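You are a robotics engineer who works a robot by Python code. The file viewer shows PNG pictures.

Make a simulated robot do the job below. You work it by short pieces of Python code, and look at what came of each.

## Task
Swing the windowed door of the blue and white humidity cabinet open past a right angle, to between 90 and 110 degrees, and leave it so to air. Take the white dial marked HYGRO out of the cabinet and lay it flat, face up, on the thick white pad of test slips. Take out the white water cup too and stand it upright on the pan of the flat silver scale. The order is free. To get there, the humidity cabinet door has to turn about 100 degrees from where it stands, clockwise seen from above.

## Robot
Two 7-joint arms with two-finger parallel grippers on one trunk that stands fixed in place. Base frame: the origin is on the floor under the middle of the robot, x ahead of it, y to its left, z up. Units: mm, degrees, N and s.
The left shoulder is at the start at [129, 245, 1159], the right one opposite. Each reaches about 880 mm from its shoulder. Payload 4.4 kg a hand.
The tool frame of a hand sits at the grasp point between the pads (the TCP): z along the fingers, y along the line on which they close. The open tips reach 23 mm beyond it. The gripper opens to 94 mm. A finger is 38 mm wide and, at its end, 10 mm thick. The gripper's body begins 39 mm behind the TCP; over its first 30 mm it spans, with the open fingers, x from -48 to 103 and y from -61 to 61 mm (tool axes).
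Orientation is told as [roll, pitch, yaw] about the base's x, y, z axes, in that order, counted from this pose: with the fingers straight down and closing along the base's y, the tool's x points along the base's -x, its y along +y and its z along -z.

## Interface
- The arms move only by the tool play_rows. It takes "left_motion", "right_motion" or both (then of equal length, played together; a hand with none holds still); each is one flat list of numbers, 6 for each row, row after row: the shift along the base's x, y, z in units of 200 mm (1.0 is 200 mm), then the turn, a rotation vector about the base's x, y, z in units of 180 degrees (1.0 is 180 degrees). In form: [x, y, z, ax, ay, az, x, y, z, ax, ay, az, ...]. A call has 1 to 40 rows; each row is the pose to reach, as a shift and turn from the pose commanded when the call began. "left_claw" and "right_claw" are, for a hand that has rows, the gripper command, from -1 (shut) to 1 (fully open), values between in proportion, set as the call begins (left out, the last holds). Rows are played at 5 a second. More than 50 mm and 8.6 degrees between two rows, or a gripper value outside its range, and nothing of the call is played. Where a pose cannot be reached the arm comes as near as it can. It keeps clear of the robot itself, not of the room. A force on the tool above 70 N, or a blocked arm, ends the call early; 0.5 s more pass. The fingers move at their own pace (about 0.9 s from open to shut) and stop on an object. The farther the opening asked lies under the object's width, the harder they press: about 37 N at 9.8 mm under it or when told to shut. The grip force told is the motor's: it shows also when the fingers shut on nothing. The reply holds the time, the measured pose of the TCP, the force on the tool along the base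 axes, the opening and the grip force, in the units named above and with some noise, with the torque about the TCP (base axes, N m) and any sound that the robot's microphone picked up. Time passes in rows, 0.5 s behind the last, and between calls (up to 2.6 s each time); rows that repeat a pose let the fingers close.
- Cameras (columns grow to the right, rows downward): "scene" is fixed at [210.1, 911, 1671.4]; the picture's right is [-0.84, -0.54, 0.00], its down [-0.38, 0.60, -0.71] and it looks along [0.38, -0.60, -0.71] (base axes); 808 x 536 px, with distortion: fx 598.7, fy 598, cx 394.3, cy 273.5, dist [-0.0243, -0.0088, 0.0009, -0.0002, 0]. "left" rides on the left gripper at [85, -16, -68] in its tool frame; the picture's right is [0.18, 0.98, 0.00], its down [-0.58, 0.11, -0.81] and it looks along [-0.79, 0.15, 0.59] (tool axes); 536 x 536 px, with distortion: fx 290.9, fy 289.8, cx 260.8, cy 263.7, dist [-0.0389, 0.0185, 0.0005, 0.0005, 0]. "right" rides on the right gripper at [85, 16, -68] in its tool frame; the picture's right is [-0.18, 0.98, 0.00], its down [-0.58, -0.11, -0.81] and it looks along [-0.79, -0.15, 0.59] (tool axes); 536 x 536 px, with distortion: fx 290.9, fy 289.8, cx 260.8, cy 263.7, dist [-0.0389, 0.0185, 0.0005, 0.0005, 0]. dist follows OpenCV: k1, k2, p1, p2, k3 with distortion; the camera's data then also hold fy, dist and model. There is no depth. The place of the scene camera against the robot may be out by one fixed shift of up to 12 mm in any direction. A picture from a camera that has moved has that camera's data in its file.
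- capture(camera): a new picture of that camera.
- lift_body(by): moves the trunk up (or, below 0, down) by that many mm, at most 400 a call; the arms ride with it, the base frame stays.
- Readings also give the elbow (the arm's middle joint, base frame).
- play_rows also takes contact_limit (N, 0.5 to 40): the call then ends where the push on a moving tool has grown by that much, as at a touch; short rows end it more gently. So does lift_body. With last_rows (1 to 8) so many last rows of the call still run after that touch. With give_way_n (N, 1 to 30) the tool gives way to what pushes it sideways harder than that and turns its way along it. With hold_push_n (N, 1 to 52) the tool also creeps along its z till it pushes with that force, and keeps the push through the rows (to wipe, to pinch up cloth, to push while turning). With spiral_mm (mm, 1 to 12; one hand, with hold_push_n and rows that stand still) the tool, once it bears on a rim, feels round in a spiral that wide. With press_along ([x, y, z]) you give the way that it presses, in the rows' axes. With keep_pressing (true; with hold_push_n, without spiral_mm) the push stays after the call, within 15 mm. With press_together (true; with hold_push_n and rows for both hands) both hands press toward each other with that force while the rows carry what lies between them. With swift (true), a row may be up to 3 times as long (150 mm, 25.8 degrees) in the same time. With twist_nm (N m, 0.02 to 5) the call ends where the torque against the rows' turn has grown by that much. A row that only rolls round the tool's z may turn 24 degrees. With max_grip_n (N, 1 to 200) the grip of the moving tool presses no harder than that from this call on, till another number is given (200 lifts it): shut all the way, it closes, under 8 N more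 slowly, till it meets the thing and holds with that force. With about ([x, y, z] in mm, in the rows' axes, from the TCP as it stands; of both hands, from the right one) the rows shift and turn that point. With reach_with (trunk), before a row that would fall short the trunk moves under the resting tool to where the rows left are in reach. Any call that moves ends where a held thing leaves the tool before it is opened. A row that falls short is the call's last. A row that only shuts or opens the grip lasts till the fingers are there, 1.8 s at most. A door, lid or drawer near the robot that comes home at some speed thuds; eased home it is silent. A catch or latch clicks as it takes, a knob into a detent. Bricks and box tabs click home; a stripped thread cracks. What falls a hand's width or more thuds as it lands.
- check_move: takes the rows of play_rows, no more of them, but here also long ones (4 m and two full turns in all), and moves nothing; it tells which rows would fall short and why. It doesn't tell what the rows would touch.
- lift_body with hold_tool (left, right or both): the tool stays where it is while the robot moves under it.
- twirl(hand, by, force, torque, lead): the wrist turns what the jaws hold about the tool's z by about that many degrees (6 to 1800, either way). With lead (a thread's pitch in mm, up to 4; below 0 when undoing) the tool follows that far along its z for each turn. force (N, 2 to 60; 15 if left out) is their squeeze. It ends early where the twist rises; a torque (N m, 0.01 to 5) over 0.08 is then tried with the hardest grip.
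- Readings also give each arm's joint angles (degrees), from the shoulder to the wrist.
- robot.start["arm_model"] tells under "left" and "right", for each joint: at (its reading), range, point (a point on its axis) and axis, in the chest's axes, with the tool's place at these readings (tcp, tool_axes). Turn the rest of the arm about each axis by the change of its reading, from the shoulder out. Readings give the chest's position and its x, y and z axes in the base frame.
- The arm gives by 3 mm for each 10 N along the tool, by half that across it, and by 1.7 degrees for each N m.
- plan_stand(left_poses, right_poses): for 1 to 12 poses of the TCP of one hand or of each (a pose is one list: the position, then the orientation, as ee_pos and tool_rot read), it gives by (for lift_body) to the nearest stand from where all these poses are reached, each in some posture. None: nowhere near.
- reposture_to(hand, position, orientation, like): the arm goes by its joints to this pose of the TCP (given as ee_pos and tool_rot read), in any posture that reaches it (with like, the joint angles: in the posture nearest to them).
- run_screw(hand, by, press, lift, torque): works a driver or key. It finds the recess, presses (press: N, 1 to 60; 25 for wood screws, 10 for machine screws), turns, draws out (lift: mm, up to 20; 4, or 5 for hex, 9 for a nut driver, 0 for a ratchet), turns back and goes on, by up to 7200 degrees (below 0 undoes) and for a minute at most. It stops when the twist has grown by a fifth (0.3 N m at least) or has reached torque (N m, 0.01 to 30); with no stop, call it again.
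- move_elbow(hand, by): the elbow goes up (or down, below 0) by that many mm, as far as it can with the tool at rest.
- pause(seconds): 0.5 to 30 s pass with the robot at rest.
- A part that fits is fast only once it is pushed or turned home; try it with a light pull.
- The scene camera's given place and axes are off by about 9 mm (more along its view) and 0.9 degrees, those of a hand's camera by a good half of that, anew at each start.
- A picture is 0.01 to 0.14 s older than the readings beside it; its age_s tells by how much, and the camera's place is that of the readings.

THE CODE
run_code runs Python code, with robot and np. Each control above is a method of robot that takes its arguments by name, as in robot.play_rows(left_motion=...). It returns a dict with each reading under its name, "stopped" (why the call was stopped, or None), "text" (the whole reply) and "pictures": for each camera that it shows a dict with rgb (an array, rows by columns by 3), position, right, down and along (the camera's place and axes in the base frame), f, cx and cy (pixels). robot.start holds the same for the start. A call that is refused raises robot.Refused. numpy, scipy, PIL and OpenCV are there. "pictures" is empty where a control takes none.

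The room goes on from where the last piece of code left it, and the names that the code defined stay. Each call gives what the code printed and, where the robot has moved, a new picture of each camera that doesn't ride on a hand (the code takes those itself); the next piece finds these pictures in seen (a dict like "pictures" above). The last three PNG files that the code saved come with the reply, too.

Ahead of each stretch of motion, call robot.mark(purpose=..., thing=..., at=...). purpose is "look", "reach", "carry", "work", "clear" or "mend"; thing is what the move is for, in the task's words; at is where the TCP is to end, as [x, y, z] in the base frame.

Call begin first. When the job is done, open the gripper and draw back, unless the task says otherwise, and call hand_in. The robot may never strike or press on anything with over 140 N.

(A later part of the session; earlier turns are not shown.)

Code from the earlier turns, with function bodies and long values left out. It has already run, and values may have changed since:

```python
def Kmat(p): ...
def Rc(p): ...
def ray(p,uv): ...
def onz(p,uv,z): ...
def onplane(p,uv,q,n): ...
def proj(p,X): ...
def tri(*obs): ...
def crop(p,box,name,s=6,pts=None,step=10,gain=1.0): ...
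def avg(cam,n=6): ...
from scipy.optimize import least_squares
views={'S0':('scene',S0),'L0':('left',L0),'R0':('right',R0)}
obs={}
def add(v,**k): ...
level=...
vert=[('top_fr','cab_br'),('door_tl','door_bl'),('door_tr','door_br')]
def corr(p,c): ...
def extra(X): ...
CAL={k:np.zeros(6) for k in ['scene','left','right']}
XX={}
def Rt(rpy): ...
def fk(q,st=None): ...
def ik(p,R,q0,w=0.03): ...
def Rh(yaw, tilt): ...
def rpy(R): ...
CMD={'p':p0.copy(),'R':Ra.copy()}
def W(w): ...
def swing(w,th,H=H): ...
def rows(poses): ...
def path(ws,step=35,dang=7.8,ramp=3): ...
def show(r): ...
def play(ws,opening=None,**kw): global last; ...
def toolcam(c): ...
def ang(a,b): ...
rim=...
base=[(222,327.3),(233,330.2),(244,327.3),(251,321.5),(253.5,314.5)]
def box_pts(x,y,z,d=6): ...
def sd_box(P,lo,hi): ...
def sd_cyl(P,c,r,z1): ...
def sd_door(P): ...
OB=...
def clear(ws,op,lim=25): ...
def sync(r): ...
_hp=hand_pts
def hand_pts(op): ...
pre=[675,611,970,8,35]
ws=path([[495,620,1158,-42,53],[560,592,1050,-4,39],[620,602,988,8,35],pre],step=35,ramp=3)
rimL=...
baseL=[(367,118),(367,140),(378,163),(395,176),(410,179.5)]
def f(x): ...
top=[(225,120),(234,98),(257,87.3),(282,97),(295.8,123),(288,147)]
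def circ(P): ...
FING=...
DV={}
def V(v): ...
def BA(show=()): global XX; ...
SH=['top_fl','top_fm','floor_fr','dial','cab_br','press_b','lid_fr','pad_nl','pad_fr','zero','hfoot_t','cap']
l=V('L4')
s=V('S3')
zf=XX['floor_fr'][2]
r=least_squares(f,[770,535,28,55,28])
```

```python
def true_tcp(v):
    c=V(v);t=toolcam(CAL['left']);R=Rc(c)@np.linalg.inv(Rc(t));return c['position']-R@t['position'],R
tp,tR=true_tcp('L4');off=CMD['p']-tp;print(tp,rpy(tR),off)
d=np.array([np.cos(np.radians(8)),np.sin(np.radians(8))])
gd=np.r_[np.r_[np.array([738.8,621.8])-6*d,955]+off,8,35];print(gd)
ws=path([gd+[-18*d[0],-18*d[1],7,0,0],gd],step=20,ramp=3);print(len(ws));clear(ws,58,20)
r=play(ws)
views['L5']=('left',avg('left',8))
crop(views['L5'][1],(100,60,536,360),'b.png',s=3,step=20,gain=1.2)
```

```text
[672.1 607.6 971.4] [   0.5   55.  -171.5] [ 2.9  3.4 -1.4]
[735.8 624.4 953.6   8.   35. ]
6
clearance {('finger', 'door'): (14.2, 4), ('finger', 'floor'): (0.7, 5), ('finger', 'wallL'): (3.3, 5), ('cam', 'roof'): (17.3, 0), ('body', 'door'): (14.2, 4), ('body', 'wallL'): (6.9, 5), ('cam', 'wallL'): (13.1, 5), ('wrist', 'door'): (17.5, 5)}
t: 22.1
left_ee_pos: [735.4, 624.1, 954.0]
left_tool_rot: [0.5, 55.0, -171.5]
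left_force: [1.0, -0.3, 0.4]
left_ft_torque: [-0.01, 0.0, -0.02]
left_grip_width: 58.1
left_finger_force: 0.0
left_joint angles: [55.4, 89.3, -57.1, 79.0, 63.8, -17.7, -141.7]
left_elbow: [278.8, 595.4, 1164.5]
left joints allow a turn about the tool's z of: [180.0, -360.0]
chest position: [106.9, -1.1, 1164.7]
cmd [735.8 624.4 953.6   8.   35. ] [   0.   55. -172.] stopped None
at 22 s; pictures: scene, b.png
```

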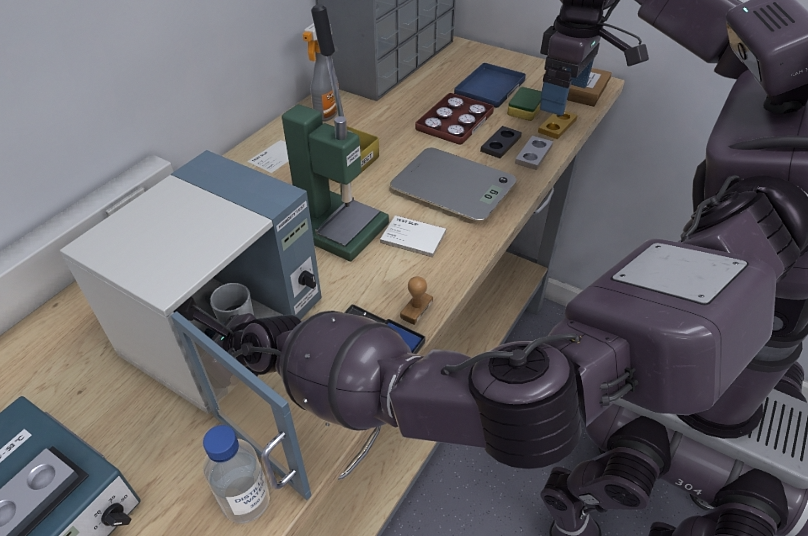

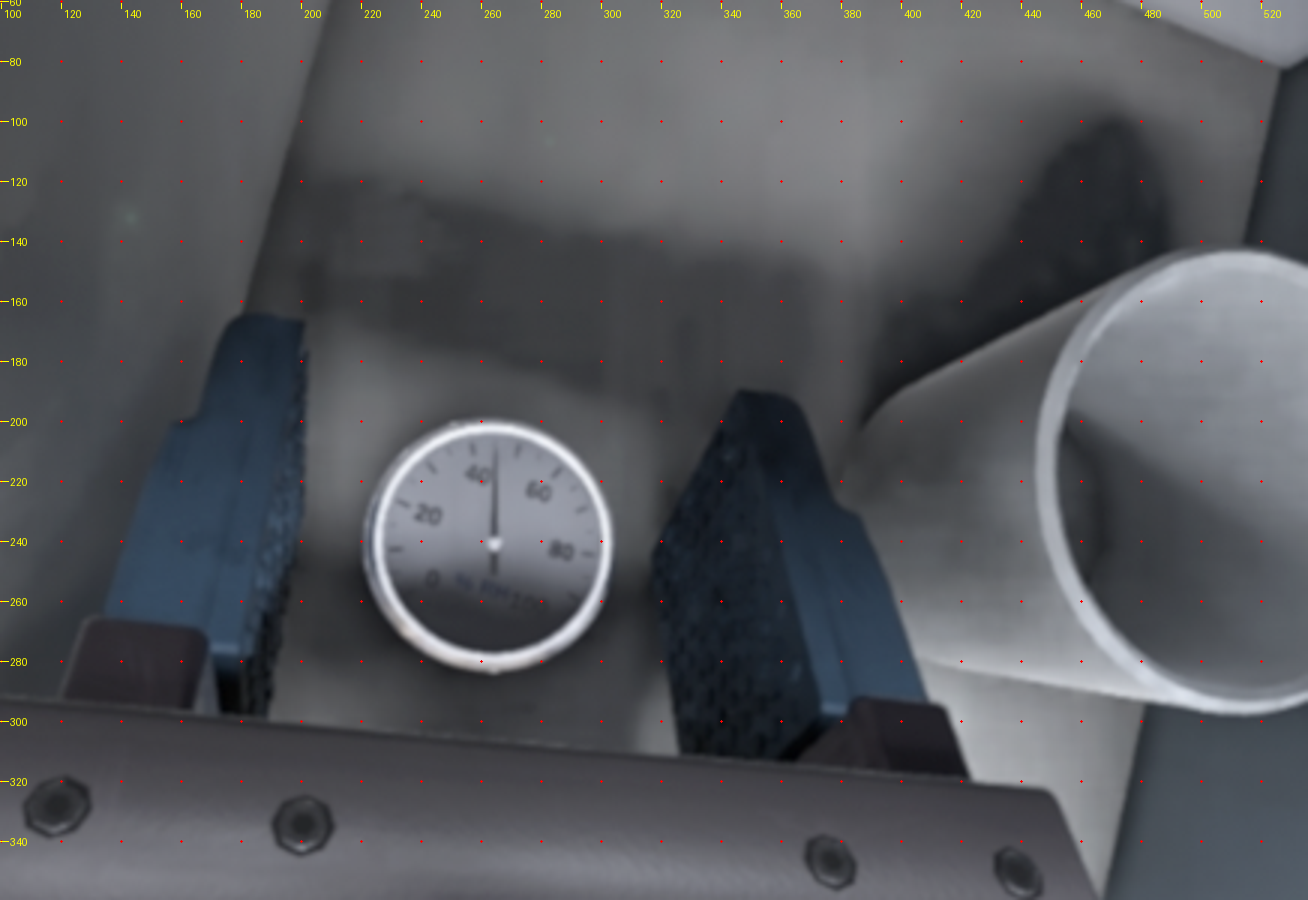

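```python
add('L5',dial=(264.3,240.8));BA(['dial','floor_fr','pad_nl','pad_fr','zero'])
tp,tR=true_tcp('L5');print(tp,'corner',tp+tR@[-17.4,0,22.3])
low=(tp+tR@[-17.4,0,22.3])[2]
if XX['dial'][2]-low>6:
    r=play([gd],opening=0,max_grip_n=16)
    views['L6']=('left',avg('left',4))
    crop(views['L6'][1],(160,140,380,320),'b.png',s=4,step=20,gain=1.2)
```

```text
S0 rms 0.33 [] 
L0 rms 0.25 [] [-0.1 -0.1  0.4]
R0 rms 0.15 [] [ 0.  -0.2  0.2]
L1 rms 0.17 [] [ 1.9  0.  -1.1]
Lc rms 0.05 [] [ 0.2  0.1 -0.2]
S3 rms 0.12 [] 
L3 rms 0.04 [] [0.3 0.4 0.3]
L4 rms 0.1 [] [-1.3 -0.1  0.5]
L5 rms 0.06 [] [-1.  -0.2 -0.1]
tip [17.4 22.1] [ 87.3 -19.3 -71.2]
scene [-6.43, 5.1, 1.56, -0.94, -0.38, 0.16]
left [-2.84, 0.91, -4.21, -0.38, 0.02, -0.05]
right [-0.94, 0.98, -0.25, -0.21, 0.01, -0.21]
zero [567.4  29.5 917.5] [1.9 2.3 2.6]
pad_nl [583.  222.5 909.1] [1.3 1.5 1.9]
pad_fr [698.3 170.  909. ] [2.1 2.4 1.9]
floor_fr [690.4 489.7 923.7] [1.1 1.4 2.1]
dial [740.  622.3 934.9] [1.3 0.8 2.3]
[734.7 622.5 953.3] corner [742.9 623.7 926.3]
t: 23.7
left_ee_pos: [735.1, 624.5, 953.6]
left_tool_rot: [0.5, 55.0, -171.5]
left_force: [-0.2, 0.4, 0.6]
left_mean force: [0.0, 0.05, 0.16]
left_ft_torque: [0.04, 0.0, -0.04]
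left_grip_width: 38.9
left_finger_force: 14.0
left_joint angles: [55.4, 89.4, -57.1, 79.0, 63.8, -17.6, -141.7]
left_elbow: [278.8, 595.4, 1164.5]
left joints allow a turn about the tool's z of: [180.0, -360.0]
chest position: [107.1, -1.1, 1164.7]
cmd [735.8 624.4 953.6   8.   35. ] [   0.   55. -172.] stopped None
at 24 s; pictures: scene, b.png
```

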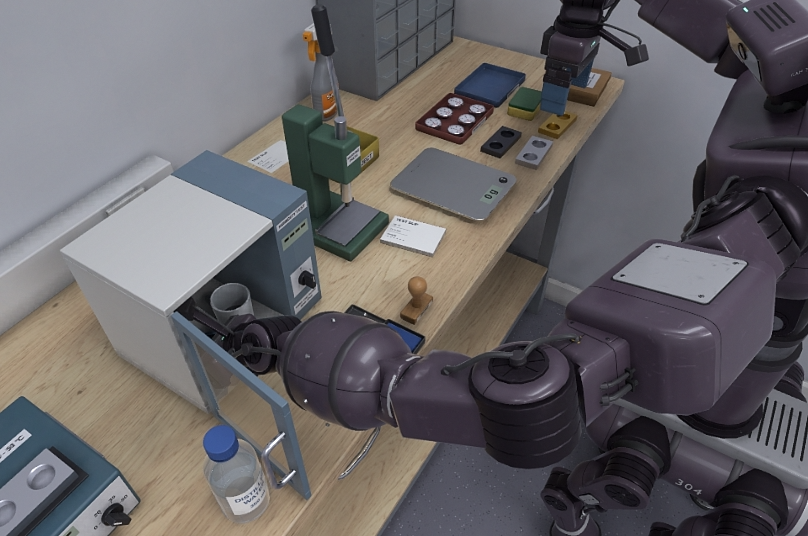

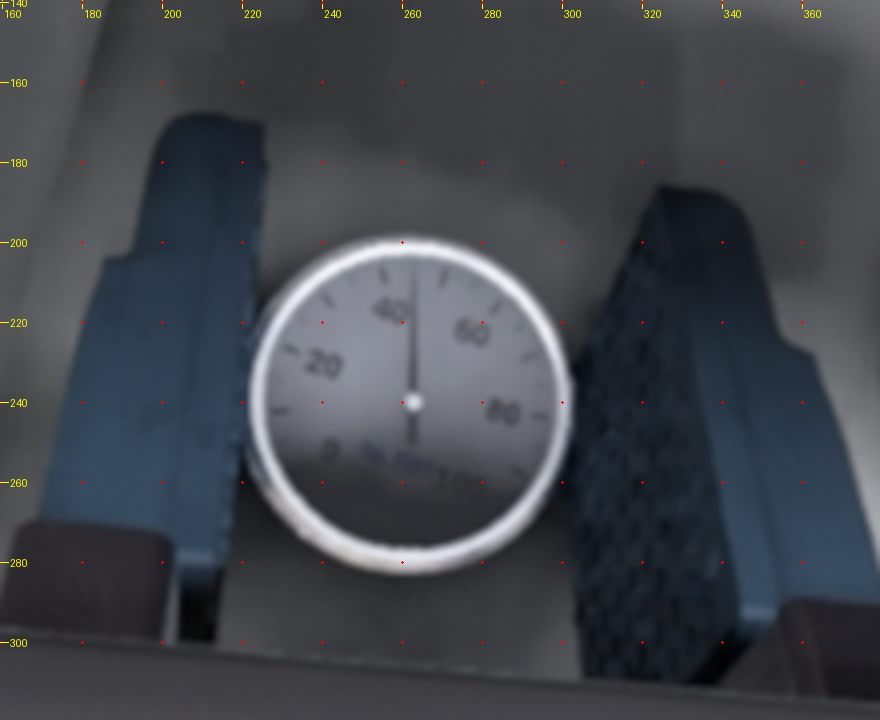

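```python
s=V('S0')
for uv in [(346,205),(352,155),(319,8),(326,52),(340,118)]: print('press',onplane(s,uv,(0,260,0),(0,1,0)))
padc=np.mean([XX[k] for k in ['pad_nl','pad_nr','pad_fl','pad_fr']],0);print('pad',padc)
def armclear(ws):
    q=np.array(last['left_joint angles']);best={}
    for i,w in enumerate(ws):
        q,e=ik(*W(w),q);pts=fk(q,last)[2];el,wr=pts[3],pts[5];u=(el-wr)/np.linalg.norm(el-wr)
        P=np.array([wr+u*t for t in (0,70,110,150,190,250,345)]);rad=np.array([60,60,76,76,62,55,85])
        for o,fo in OB.items():
            dd=(fo(P)-rad).min()
            if dd<best.get(o,(70,))[0]: best[o]=(round(float(dd)),i)
    print('arm',best,'end q',q,'elbow',el)
yw=-5;d=np.array([np.cos(np.radians(yw)),np.sin(np.radians(yw))])
pd=np.r_[padc[:2]-5*d,gd[2]-(XX['floor_fr'][2]-padc[2]),yw,35];print(pd)
ws=path([gd+[-4,-1,13,0,0],[680,608,972,8,35],[615,555,1005,5,35],[600,440,1035,2,35],[600,330,1035,0,35],[620,225,1000,-4,35],pd+[0,0,18,0,0]],step=36,ramp=4);print(len(ws));clear(ws,39,40);armclear(ws)
print(np.array(ws[:5]))
print(robot.check_move(left_motion=rows([W(w) for w in ws+[pd]]))['text'])
```

```text
press [744.  260.  977.3]
press [ 722.6  260.  1093.2]
press [ 763.3  260.  1326.1]
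press [ 757.8  260.  1262.6]
press [ 741.5  260.  1156.7]
pad [640.7 195.9 909. ]
[635.7 196.3 938.9  -5.   35. ]
19
clearance {('finger', 'door'): (24.0, 0), ('finger', 'table'): (25.0, 18), ('finger', 'floor'): (9.3, 0), ('finger', 'wallL'): (13.1, 0), ('body', 'door'): (14.5, 0), ('body', 'floor'): (33.4, 0), ('body', 'wallL'): (7.3, 0), ('cam', 'door'): (29.5, 2), ('cam', 'wallL'): (13.5, 0), ('cam', 'roof'): (16.1, 2), ('wrist', 'door'): (18.2, 0), ('finger', 'knob'): (27.8, 7), ('finger', 'press'): (22.7, 18)}
arm {'door': (19, 0), 'wallL': (47, 0), 'roof': (49, 0), 'bottle': (61, 0), 'stamp': (17, 18)} end q [  59.1   64.8  -52.3  127.4   18.3  -71.7 -105. ] elbow [ 366.7  524.8 1053. ]
[[734.1 624.  962.2   8.   35. ]
 [720.  620.5 969.    8.   35. ]
 [694.8 613.4 970.5   8.   35. ]
 [663.3 599.8 976.6   7.7  35. ]
 [636.1 581.9 989.3   6.6  35. ]]
every row is in reach
at 24 s; pictures: scene
```

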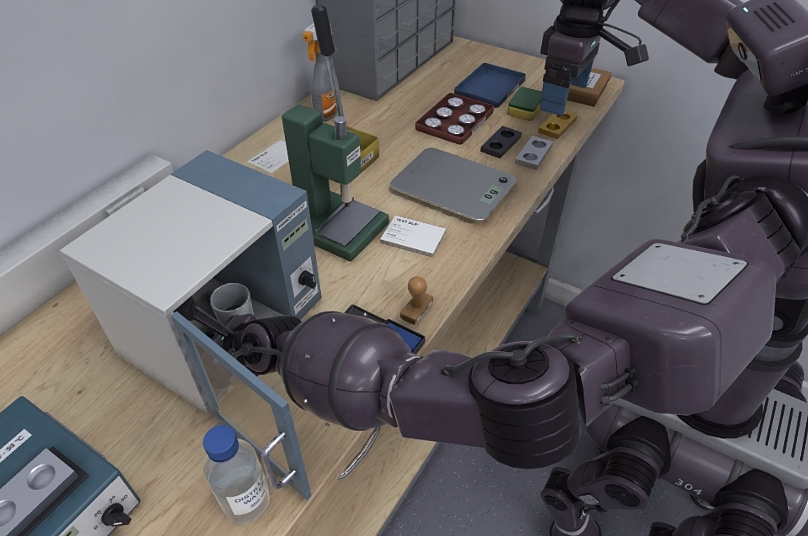

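```python
yw=4;d=np.array([np.cos(np.radians(yw)),np.sin(np.radians(yw))])
pd=np.r_[padc[:2]-5*d,gd[2]-(XX['floor_fr'][2]-padc[2]),yw,35]
ws=path([gd+[-4,-1,13,0,0],[680,608,972,8,35],[615,555,1008,6,35],[598,440,1042,5,35],[598,330,1042,4,35],[620,220,1005,4,35],pd+[0,0,16,0,0]],step=36,ramp=4);print(len(ws));clear(ws,39,30);armclear(ws+[pd])
t=robot.check_move(left_motion=rows([W(w) for w in ws+[pd]]))['text'];print(t)
if t.startswith('every'):
    robot.mark(purpose='carry',thing='white dial marked HYGRO',at=[float(x) for x in pd[:3]])
    r=play(ws)
    views['L7']=('left',avg('left',8));views['S7']=('scene',avg('scene',8))
    crop(views['L7'][1],(0,0,536,400),'b.png',s=3,step=20)
```

```text
19
clearance {('finger', 'door'): (24.0, 0), ('finger', 'floor'): (9.5, 0), ('finger', 'wallL'): (13.1, 0), ('body', 'door'): (14.5, 0), ('body', 'wallL'): (7.3, 0), ('cam', 'wallL'): (13.5, 0), ('cam', 'roof'): (16.0, 2), ('wrist', 'door'): (18.2, 0), ('cam', 'door'): (29.5, 2), ('finger', 'press'): (27.0, 18), ('finger', 'table'): (23.0, 18)}
arm {'door': (19, 0), 'wallL': (47, 0), 'roof': (49, 0), 'bottle': (61, 0), 'stamp': (7, 19), 'table': (54, 19)} end q [ 59.8  61.  -55.1 125.9  13.5 -80.5 -98.2] elbow [ 378.5  508.1 1036.5]
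every row is in reach
t: 27.9
left_ee_pos: [636.0, 196.4, 955.8]
left_tool_rot: [0.5, 55.0, -175.4]
left_force: [0.2, -0.4, -0.8]
left_ft_torque: [0.0, -0.02, 0.01]
left_grip_width: 38.9
left_finger_force: 13.7
left_joint angles: [57.6, 59.9, -49.7, 126.8, 14.8, -82.4, -101.8]
left_elbow: [376.5, 508.4, 1023.4]
left joints allow a turn about the tool's z of: [140.0, -210.0]
chest position: [107.1, -1.1, 1164.7]
cmd [635.7 195.5 954.9   4.   35. ] [   0.   55. -176.] stopped None
at 28 s; pictures: scene, b.png
```

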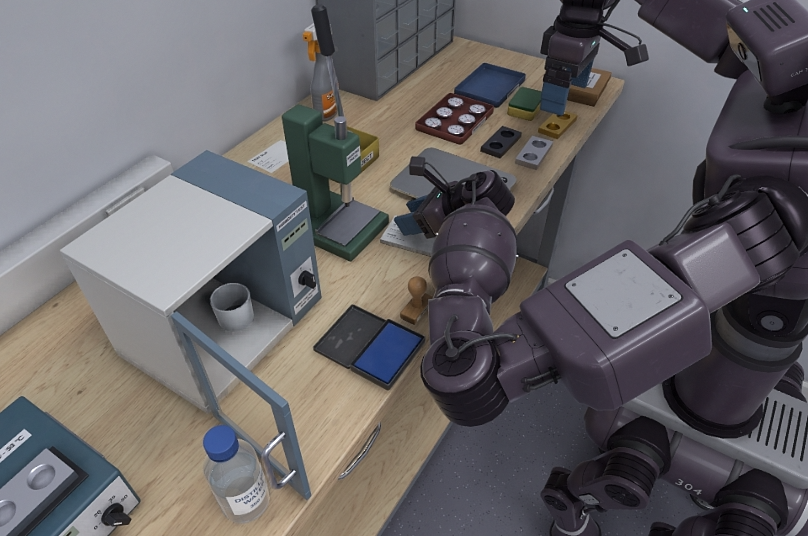

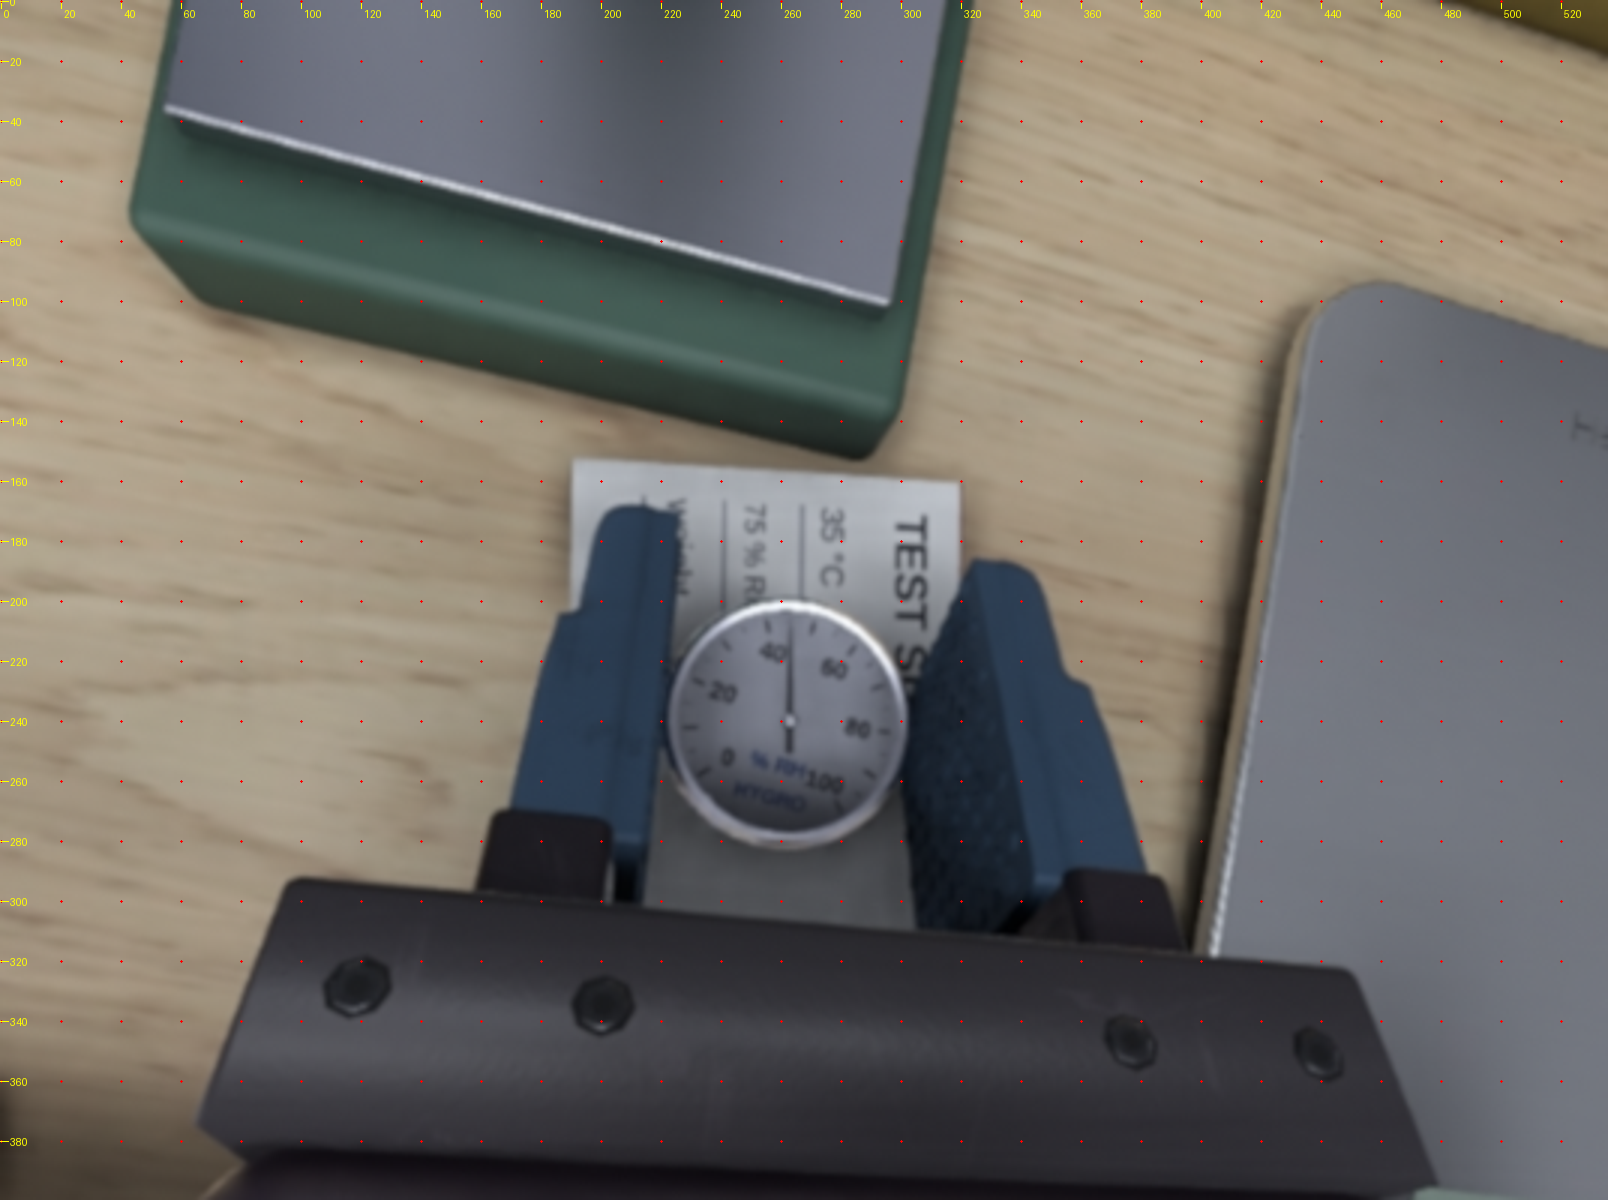

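```python
add('L7',pad_fl=(190.3,152.5),pad_fr=(319.5,160.7),plate_nl=(54.5,35.5),press_b=(67,100))
BA(['pad_fl','pad_fr','pad_nl','pad_nr','floor_fr','zero','press_b'])
padc=np.mean([XX[k] for k in ['pad_nl','pad_nr','pad_fl','pad_fr']],0);tp,tR=true_tcp('L7');print(padc,tp)
dz=(tp[2]-padc[2])-(true_tcp('L5')[0][2]-XX['floor_fr'][2]);print('drop',dz)
w=CMD['w'].copy()
zs=[4,8,dz-5,dz-3,dz-1.5,dz,dz+1.3,dz+2.6,dz+4]
r=play([w-[0,0,z,0,0] for z in zs],contact_limit=2.5)
```

```text
S0 rms 0.34 [('door_br', array([1.3, 0.2]))] 
L0 rms 0.25 [] [-0.3 -0.3  0.5]
R0 rms 0.22 [] [ 0.  -0.2  0.2]
L1 rms 0.17 [] [ 2.1 -0.1 -1.1]
Lc rms 0.06 [] [ 0.3 -0.1 -0.2]
S3 rms 0.13 [] 
L3 rms 0.03 [] [0.3 0.3 0.3]
L4 rms 0.09 [] [-1.2 -0.3  0.3]
L5 rms 0.04 [] [-0.6 -0.1 -0.1]
L7 rms 0.1 [] [-0.4  0.7  0. ]
tip [17.5 22.1] [ 87.3 -19.2 -71.3]
scene [-6.03, 5.49, 0.38, -0.91, -0.4, 0.16]
left [-2.74, 0.97, -4.27, -0.34, -0.02, -0.08]
right [-1.3, 0.93, -0.2, -0.24, -0.04, -0.25]
press_b [701.8 311.1 901.3] [1.1 1.  1.5]
zero [567.7  28.5 917.2] [1.7 1.9 2.4]
pad_nr [596.2 148.6 908.3] [1.4 1.4 1.6]
pad_nl [583.4 221.6 908.4] [1.2 1.2 1.6]
pad_fl [686.4 240.6 908.3] [1.1 1.  1.6]
pad_fr [699.4 168.2 908.3] [1.3 1.4 1.6]
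floor_fr [690.7 489.4 923.3] [1.  1.4 2. ]
[641.3 194.8 908.4] [637.7 196.8 957. ]
drop 18.495166760146958
t: 29.8
left_ee_pos: [635.3, 196.1, 939.5]
left_tool_rot: [0.6, 54.9, -175.3]
left_force: [0.0, -0.3, 0.4]
left_ft_torque: [-0.02, -0.01, -0.01]
left_grip_width: 38.9
left_finger_force: 14.6
left_joint angles: [56.4, 59.2, -50.8, 126.0, 12.8, -81.3, -101.2]
left_elbow: [368.9, 508.9, 1020.6]
left joints allow a turn about the tool's z of: [140.0, -200.0]
chest position: [107.0, -1.1, 1164.6]
stopped in row 7 (left hand): the force on the tool changed by as much as was asked; the commanded pose now lies on the row's line, as far along as the tool got
cmd [635.3 196.1 939.5   4.2  35.1] [   0.6   54.9 -175.3] stopped stopped in row 7 (left hand): the force on the tool changed by as much as was asked; the commanded pose now lies on the row's line, as far along as the tool got
at 30 s; pictures: scene
```

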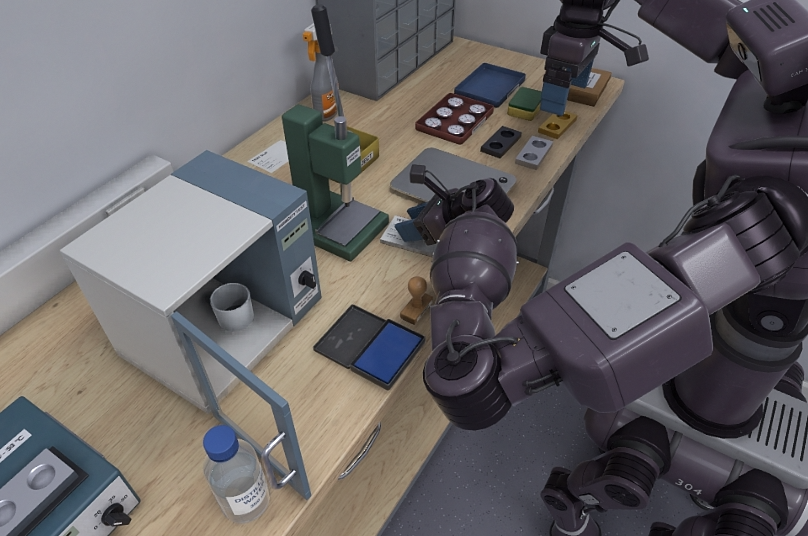

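```python
robot.mark(purpose='clear',thing='white dial marked HYGRO',at=[float(x) for x in CMD['p']])
CMD['w']=np.array([635.7,195.5,938.8,4,35.]);CMD['p'],CMD['R']=W(CMD['w'])
r=play([CMD['w']],opening=72)
views['L8']=('left',avg('left',4));crop(views['L8'][1],(120,100,420,330),'b.png',s=3,step=20)
zf=XX['floor_fr'][2];l4=V('L4');l5=V('L5');s=V('S3')
rim5=[(445,215),(449,188),(464,161),(487,146),(511,142.3),(530,145),(448,243),(460,271),(482,291),(512,298),(532,295.5)]
def f(x):
    r=[np.linalg.norm(onz(s,u,zf+x[3])[:2]-x[:2])-x[2] for u in rim]+[np.linalg.norm(onz(s,u,zf+1)[:2]-x[:2])-x[4] for u in base]
    return [0.5*a for a in r]+[np.linalg.norm(onz(l4,u,zf+x[3])[:2]-x[:2])-x[2] for u in rimL]+[np.linalg.norm(onz(l4,u,zf+1)[:2]-x[:2])-x[4] for u in baseL]+[np.linalg.norm(onz(l5,u,zf+x[3])[:2]-x[:2])-x[2] for u in rim5]
cr=least_squares(f,[770,535,28,55,28]);print('cup',cr.x,cr.fun)
print('wall',onz(l4,(465,166),zf),onz(l5,(481,295),zf),onz(l5,(514,140),zf),onz(l5,(467,358),zf))
r0=V('R0');sc=np.array([onz(r0,u,917.2) for u in [(206,127),(344,101),(339,228),(243,240)]]);print(sc,sc.mean(0))
t=toolcam(CAL['left'])
for uv in [(201,166.5),(183,164),(174,169),(170,180),(165,198),(156,201),(147,230),(135,265)]: print(uv,onplane(t,uv,(18,0,0),(1,0,0)))
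```

```text
t: 30.5
left_ee_pos: [635.3, 196.2, 939.5]
left_tool_rot: [0.6, 54.9, -175.3]
left_force: [0.6, -0.4, 0.8]
left_mean force: [0.02, -0.08, -0.08]
left_ft_torque: [0.0, 0.0, -0.01]
left_grip_width: 71.6
left_finger_force: 0.0
left_joint angles: [56.4, 59.2, -50.8, 126.0, 12.8, -81.3, -101.2]
left_elbow: [368.9, 508.9, 1020.6]
left joints allow a turn about the tool's z of: [140.0, -200.0]
chest position: [107.1, -1.1, 1164.7]
cmd [635.7 195.5 938.8   4.   35. ] [   0.   55. -176.] stopped None
cup [770.4 533.5  31.2  48.   28.9] [ 0.2  0.9  1.1  0.4 -0.2 -0.5 -0.6 -0.8 -0.9 -0.3  0.2 -0.  -0.1 -0.2 -0.4 -0.8 -0.4 -0.5 -0.4  0.5  0.4  0.3  0.2 -0.1 -0.5 -0.3 -0.4 -0.6 -0.3  0.3  0.5
  0.5  0.7  0.8  0.7 -0.2 -0.8 -0.7  1.   1.3  0.8 -0.5 -0.6]
wall [762.8 489.7 923.3] [745.2 492.  923.3] [839.2 492.1 923.3] [708.4 492.  923.3]
[[543.3 -62.3 917.2]
 [541.7 102.3 917.2]
 [756.8 102.6 917.2]
 [758.9 -66.8 917.2]] [650.2  18.9 917.2]
(201, 166.5) [ 18.  -29.1  21.7]
(183, 164) [ 18.  -35.8  21.6]
(174, 169) [ 18.  -38.4  17.9]
(170, 180) [ 18.  -38.6  11.5]
(165, 198) [ 18.  -38.5   2.2]
(156, 201) [ 18.  -41.    0.3]
(147, 230) [ 18.  -41.  -12.5]
(135, 265) [ 18.  -41.2 -25.5]
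at 31 s; pictures: scene, b.png
```

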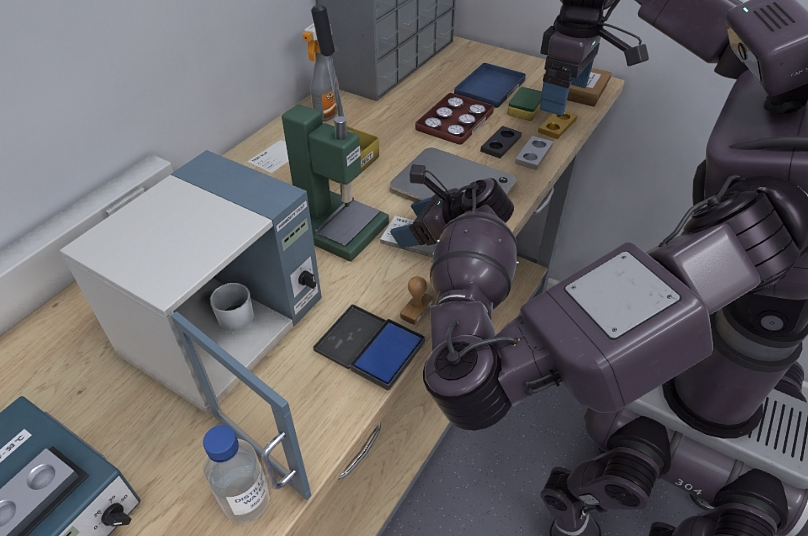

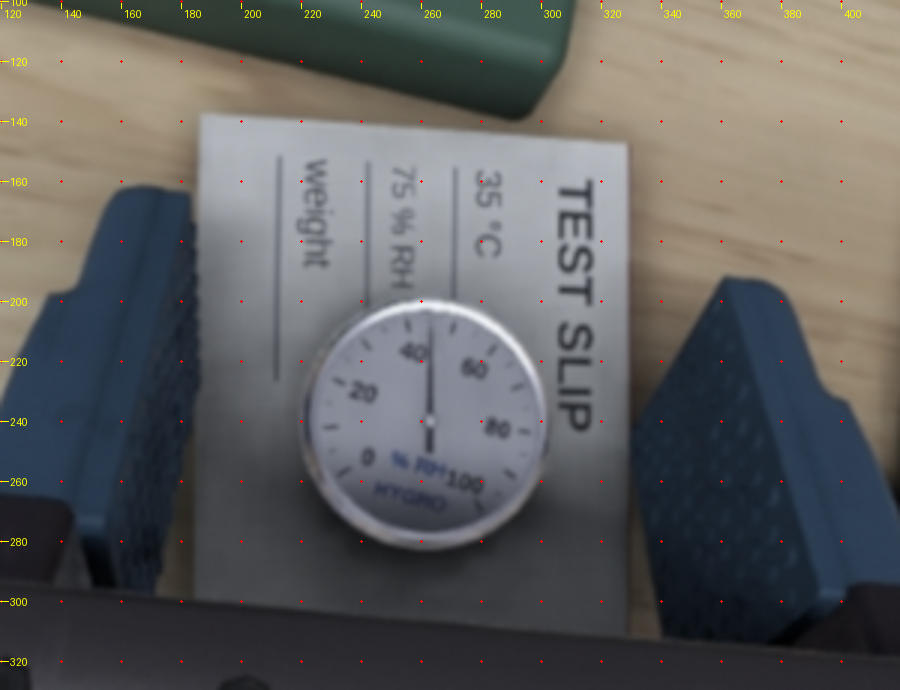

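```python
CUP=np.array([770.4,533.3]);OB['cup']=lambda P:sd_cyl(P,CUP,30.8,971.3)
OB['floor']=lambda P:sd_box(P,(690,490,900),(882,680,923.5));OB['wallL']=lambda P:sd_box(P,(689,670,900),(882,681,1134))
_hp2=hand_pts
def hand_pts(op):
    d=_hp2(op);d['wrist']=(d['wrist']-[0,0,-161])*52/60+[0,0,-161];return d
def cupgrasp(yaw,op,gap,back=21,z=958):
    a=np.radians(yaw);fw=np.array([np.cos(a),np.sin(a)]);lf=np.array([-fw[1],fw[0]])
    return np.r_[CUP-back*fw+(op/2-30.8-gap)*lf,z,yaw,35]
gc=cupgrasp(-31,75,2);print(gc)
prec=np.array([712,554,962,-24,35.])
w2=path([gc+[-13,4,0,2,0],gc],step=8,ramp=1);clear(w2,75,25)
ws=path([[629,197,975,4,35],[608,260,1030,1,35],[600,380,1045,-6,35],[608,500,1015,-16,35],[650,552,970,-22,35],prec],step=38,ramp=3);print(len(ws));clear(ws,75,30);armclear(ws+w2)
ps=np.array([652,28,952,-20,35.])
w3=[[690,552,972,-22,35],[620,520,1005,-18,35],[600,400,1050,-15,35],[600,220,1040,-15,35],[635,60,1000,-20,35],ps]
print(robot.check_move(left_motion=rows([W(w) for w in ws+[gc]+w3]))['text']);armclear(ws+w2+w3)
```

```text
[754.8 548.1 958.  -31.   35. ]
clearance {('finger', 'table'): (7.2, 0), ('finger', 'press'): (19.9, 18), ('body', 'stamp'): (-22.9, 15), ('finger', 'stamp'): (15.7, 12), ('wrist', 'stamp'): (8.7, 17), ('finger', 'wallR'): (-16.2, 41), ('finger', 'knob'): (-8.7, 39), ('body', 'knob'): (1.0, 39), ('finger', 'floor'): (3.2, 37), ('cam', 'wallR'): (10.1, 37), ('finger', 'cup'): (2.0, 51), ('body', 'wallR'): (17.1, 44), ('wrist', 'door'): (10.4, 51), ('body', 'cup'): (23.4, 51), ('wrist', 'wallL'): (19.9, 51)}
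16
clearance {('finger', 'table'): (19.1, 0), ('finger', 'press'): (29.7, 0), ('finger', 'knob'): (23.8, 11), ('finger', 'floor'): (10.6, 15), ('finger', 'wallR'): (8.7, 14), ('cam', 'roof'): (22.0, 13), ('finger', 'cup'): (15.3, 15), ('wrist', 'door'): (25.5, 15)}
arm {'table': (59, 0), 'stamp': (0, 32), 'door': (3, 67), 'bottle': (54, 14), 'wallL': (12, 67), 'roof': (27, 67), 'knob': (68, 52)} end q [ 102.4   83.  -125.    68.5 -156.1  -32.1   77.5] elbow [ 357.6  546.  1236.5]
every row is in reach
arm {'table': (59, 0), 'stamp': (0, 32), 'door': (3, 67), 'bottle': (54, 14), 'wallL': (12, 67), 'roof': (27, 67), 'knob': (68, 52)} end q [ 114.1   47.1 -112.6  117.1 -161.2   56.8  113.7] elbow [ 504.5  350.8 1249.7]
at 31 s; pictures: scene
```

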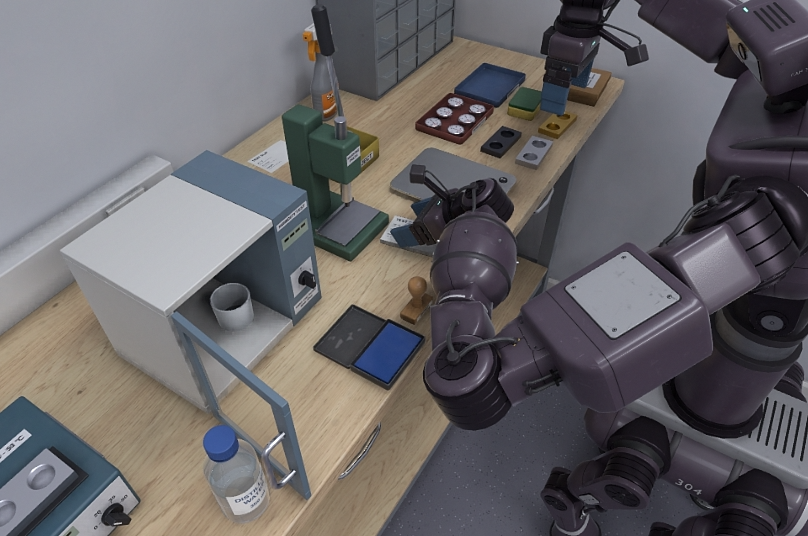

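```python
def path_from(w0,*a,**k):
    sv=CMD['w'];CMD['w']=np.array(w0,float)
    try: return path(*a,**k)
    finally: CMD['w']=sv
w2=path_from(prec,[gc+[-13,4,0,2,0],gc],step=4,ramp=1);print(len(w2));clear(w2,75,25)
armclear(ws);armclear(ws+w2)
w4=path_from(gc,[gc+[-3,2,12,0,0]]+w3,step=30);armclear(ws+w2+w4);clear(w4,62,25)
```

```text
11
clearance {('finger', 'floor'): (6.6, 10), ('finger', 'wallR'): (2.4, 10), ('finger', 'cup'): (2.0, 10), ('wrist', 'door'): (10.4, 10), ('wrist', 'wallL'): (19.9, 10), ('body', 'cup'): (23.4, 10)}
arm {'table': (59, 0), 'stamp': (11, 0), 'door': (18, 15), 'bottle': (54, 14), 'wallL': (56, 15), 'roof': (58, 15)} end q [ 49.2  90.5 -49.2  81.4 -41.5  24.1 -52.6] elbow [ 262.6  598.  1163.2]
arm {'table': (59, 0), 'stamp': (11, 0), 'door': (3, 25), 'bottle': (48, 26), 'wallL': (12, 26), 'roof': (27, 26)} end q [ 55.4  81.5 -48.   68.3 -42.8  36.2 -60.2] elbow [ 305.9  579.1 1127.3]
arm {'table': (36, 52), 'stamp': (1, 52), 'door': (2, 27), 'bottle': (48, 26), 'wallL': (12, 27), 'roof': (20, 27)} end q [  71.2   44.7  -61.1  116.9 -161.9   71.1   68.4] elbow [ 452.3  409.6 1021.9]
clearance {('finger', 'floor'): (16.1, 0), ('finger', 'wallR'): (9.5, 0), ('finger', 'cup'): (-4.9, 0), ('cam', 'roof'): (12.4, 3), ('wrist', 'door'): (9.2, 0), ('wrist', 'wallL'): (19.9, 0), ('finger', 'knob'): (18.0, 5), ('finger', 'table'): (20.1, 25)}
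at 31 s; pictures: none, as the robot has not moved
```

```python
robot.mark(purpose='reach',thing='white water cup',at=[float(x) for x in gc[:3]])
r=play(ws,opening=76)
views['L9']=('left',avg('left',8));views['S9']=('scene',avg('scene',8))
crop(views['L9'][1],(0,0,536,400),'b.png',s=3,step=20,gain=1.2);crop(views['S9'][1],(150,190,460,510),'a.png',s=4,step=20)
```

```text
t: 35.3
left_ee_pos: [711.6, 554.0, 963.6]
left_tool_rot: [0.9, 55.0, 157.2]
left_force: [0.5, 0.1, -0.6]
left_ft_torque: [0.01, -0.02, 0.02]
left_grip_width: 75.6
left_finger_force: 0.0
left_joint angles: [-57.6, 139.5, 20.4, 73.6, 61.5, 33.1, -120.8]
left_elbow: [348.1, 513.9, 1282.9]
left joints allow a turn about the tool's z of: [60.0, -290.0]
chest position: [106.1, 0.5, 1165.3]
cmd [712. 554. 962. -24.  35.] [  0.  55. 156.] stopped None
at 35 s; pictures: scene, b.png, a.png
```

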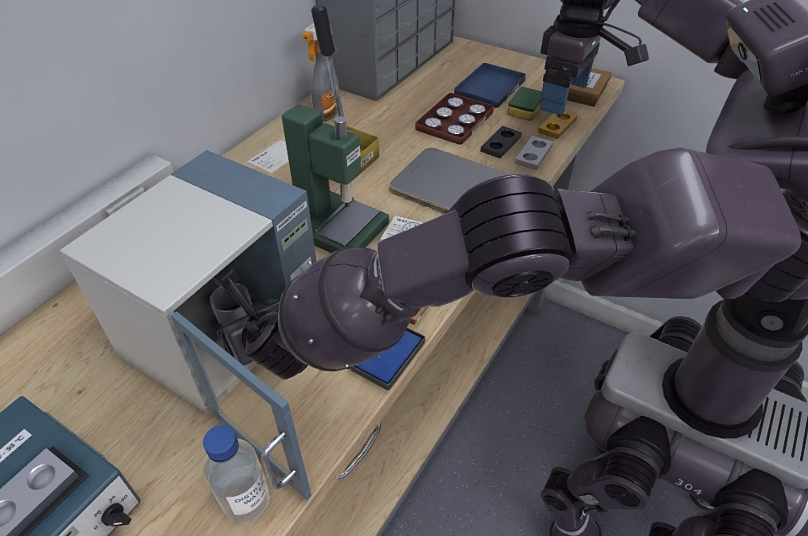

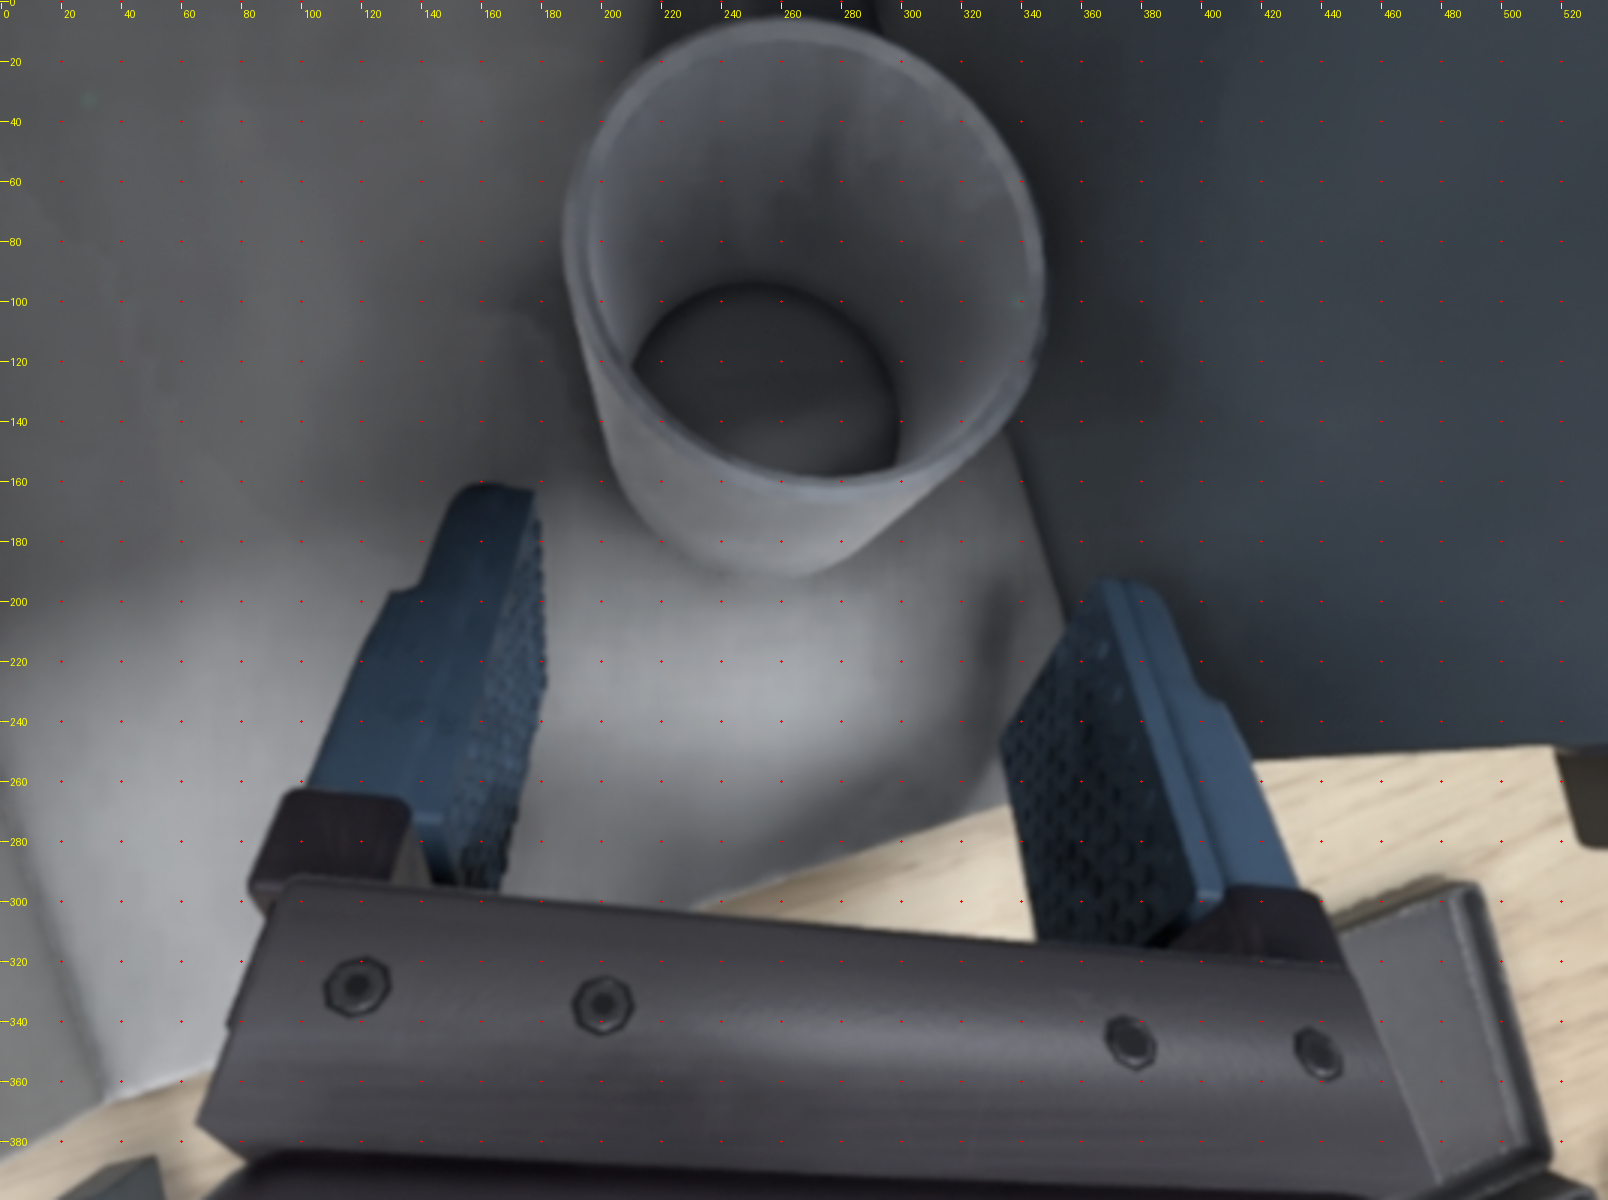

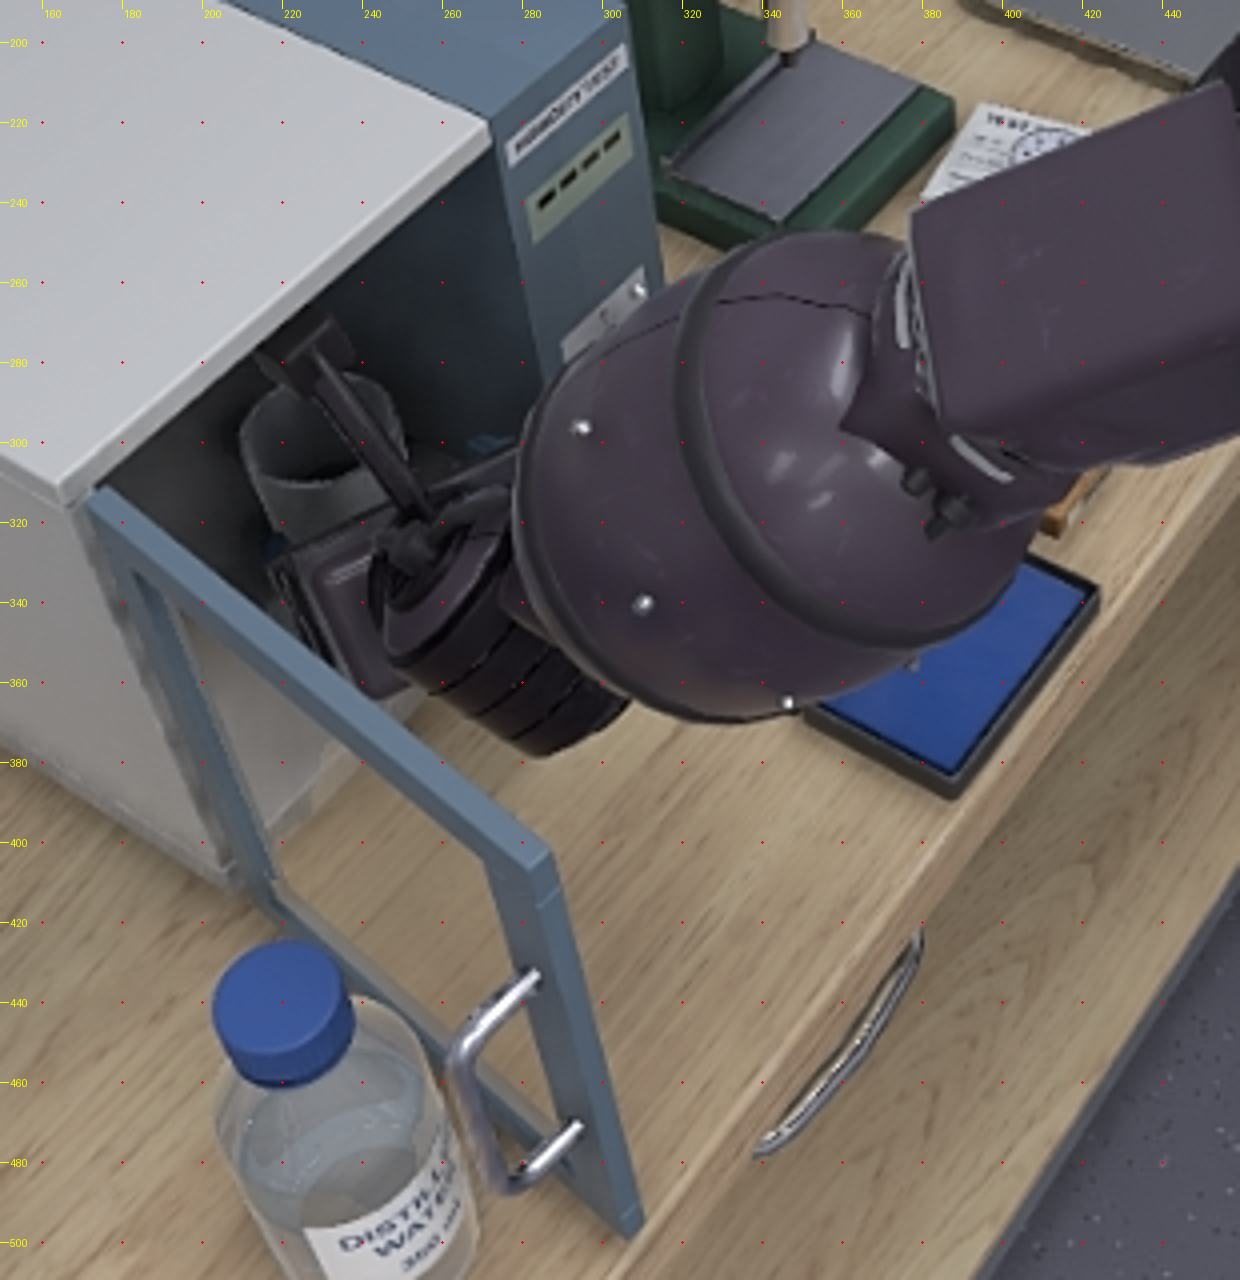

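```python
add('L9',lid_fr=(492.5,292.5),floor_fl=(36,366));add('L4',floor_fl=(148,190));level.append(['floor_fl','floor_fr'])
BA(['floor_fl','floor_fr','zero'])
zf=XX['floor_fr'][2];l9=V('L9');l4=V('L4');l5=V('L5');s=V('S3')
rim9=[(187.3,78),(196,45),(220,17),(260,5),(300,15),(335,48),(348.5,95),(340,133),(315,157),(275,167),(235,159),(202,128)]
def f9(x): return f(x)+[np.linalg.norm(onz(l9,u,zf+x[3])[:2]-x[:2])-x[2] for u in rim9]
cr=least_squares(f9,[770,535,28,55,28]);print('cup all',cr.x,cr.fun[-12:])
for hh in (46,48,50): print(hh,circ([onz(l9,u,zf+hh) for u in rim9]))
print('base',circ([onz(l9,u,zf+1) for u in [(204,158),(215,176),(235,188),(258,191.7),(277,187)]]),'inner',circ([onz(l9,u,zf+4) for u in [(210,121),(226,100),(250,93.3),(277,101),(295,121),(300,143)]]))
print('wall',onz(l9,(335,144),zf),onz(l9,(354.5,207),zf),onz(l9,(292,4),zf), 'wall edge',onplane(l9,(420,253),XX['floor_fr'],(1,0,0)),onplane(l9,(515,247.7),XX['floor_fr'],(1,0,0)))
tp,tR=true_tcp('L9');print(tp,rpy(tR),tR[:,1]*100)
```

```text
S0 rms 0.34 [('door_br', array([1.2, 0.2]))] 
L0 rms 0.25 [] [-0.3 -0.4  0.5]
R0 rms 0.22 [] [ 0.  -0.2  0.2]
L1 rms 0.18 [] [ 2.2 -0.2 -1.1]
Lc rms 0.07 [] [ 0.4 -0.1 -0.2]
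S3 rms 0.07 [] 
L3 rms 0.03 [] [0.3 0.3 0.3]
L4 rms 0.07 [] [-1.3 -0.4  0.2]
L5 rms 0.05 [] [-0.7 -0.2 -0.1]
L7 rms 0.1 [] [-0.3  0.7  0. ]
L9 rms 0.09 [] [-0.1  0.3 -0. ]
tip [17.5 22.1] [ 87.3 -19.3 -71.4]
scene [-6.2, 5.6, 0.39, -0.89, -0.39, 0.15]
left [-2.78, 1.02, -4.33, -0.34, -0.0, -0.06]
right [-1.29, 0.99, -0.2, -0.25, -0.05, -0.25]
zero [567.7  28.4 917.4] [1.7 1.9 2.4]
floor_fr [690.6 489.7 923.8] [0.9 1.2 1.8]
floor_fl [691.7 670.3 923.8] [0.9 1.1 1.8]
cup all [769.8 534.2  31.   48.2  28.5] [ 0.2 -0.1  0.1  0.1  0.  -0.4 -0.7 -0.1 -0.3 -0.3  0.8  0.4]
46 [771.  533.7  31.6]
48 [769.9 534.5  31. ]
50 [768.8 535.3  30.4]
base [769.7 535.5  27.8] inner [769.1 534.9  24.5]
wall [757.2 490.3 923.8] [720.1 490.  923.8] [838.7 490.3 923.8] wall edge [690.6 489.  964.1] [ 690.6  489.4 1005.2]
[711.7 553.  964.5] [  1.1  55.  157.1] [-40.4 -91.5   1.1]
at 35 s; pictures: none, as the robot has not moved
```

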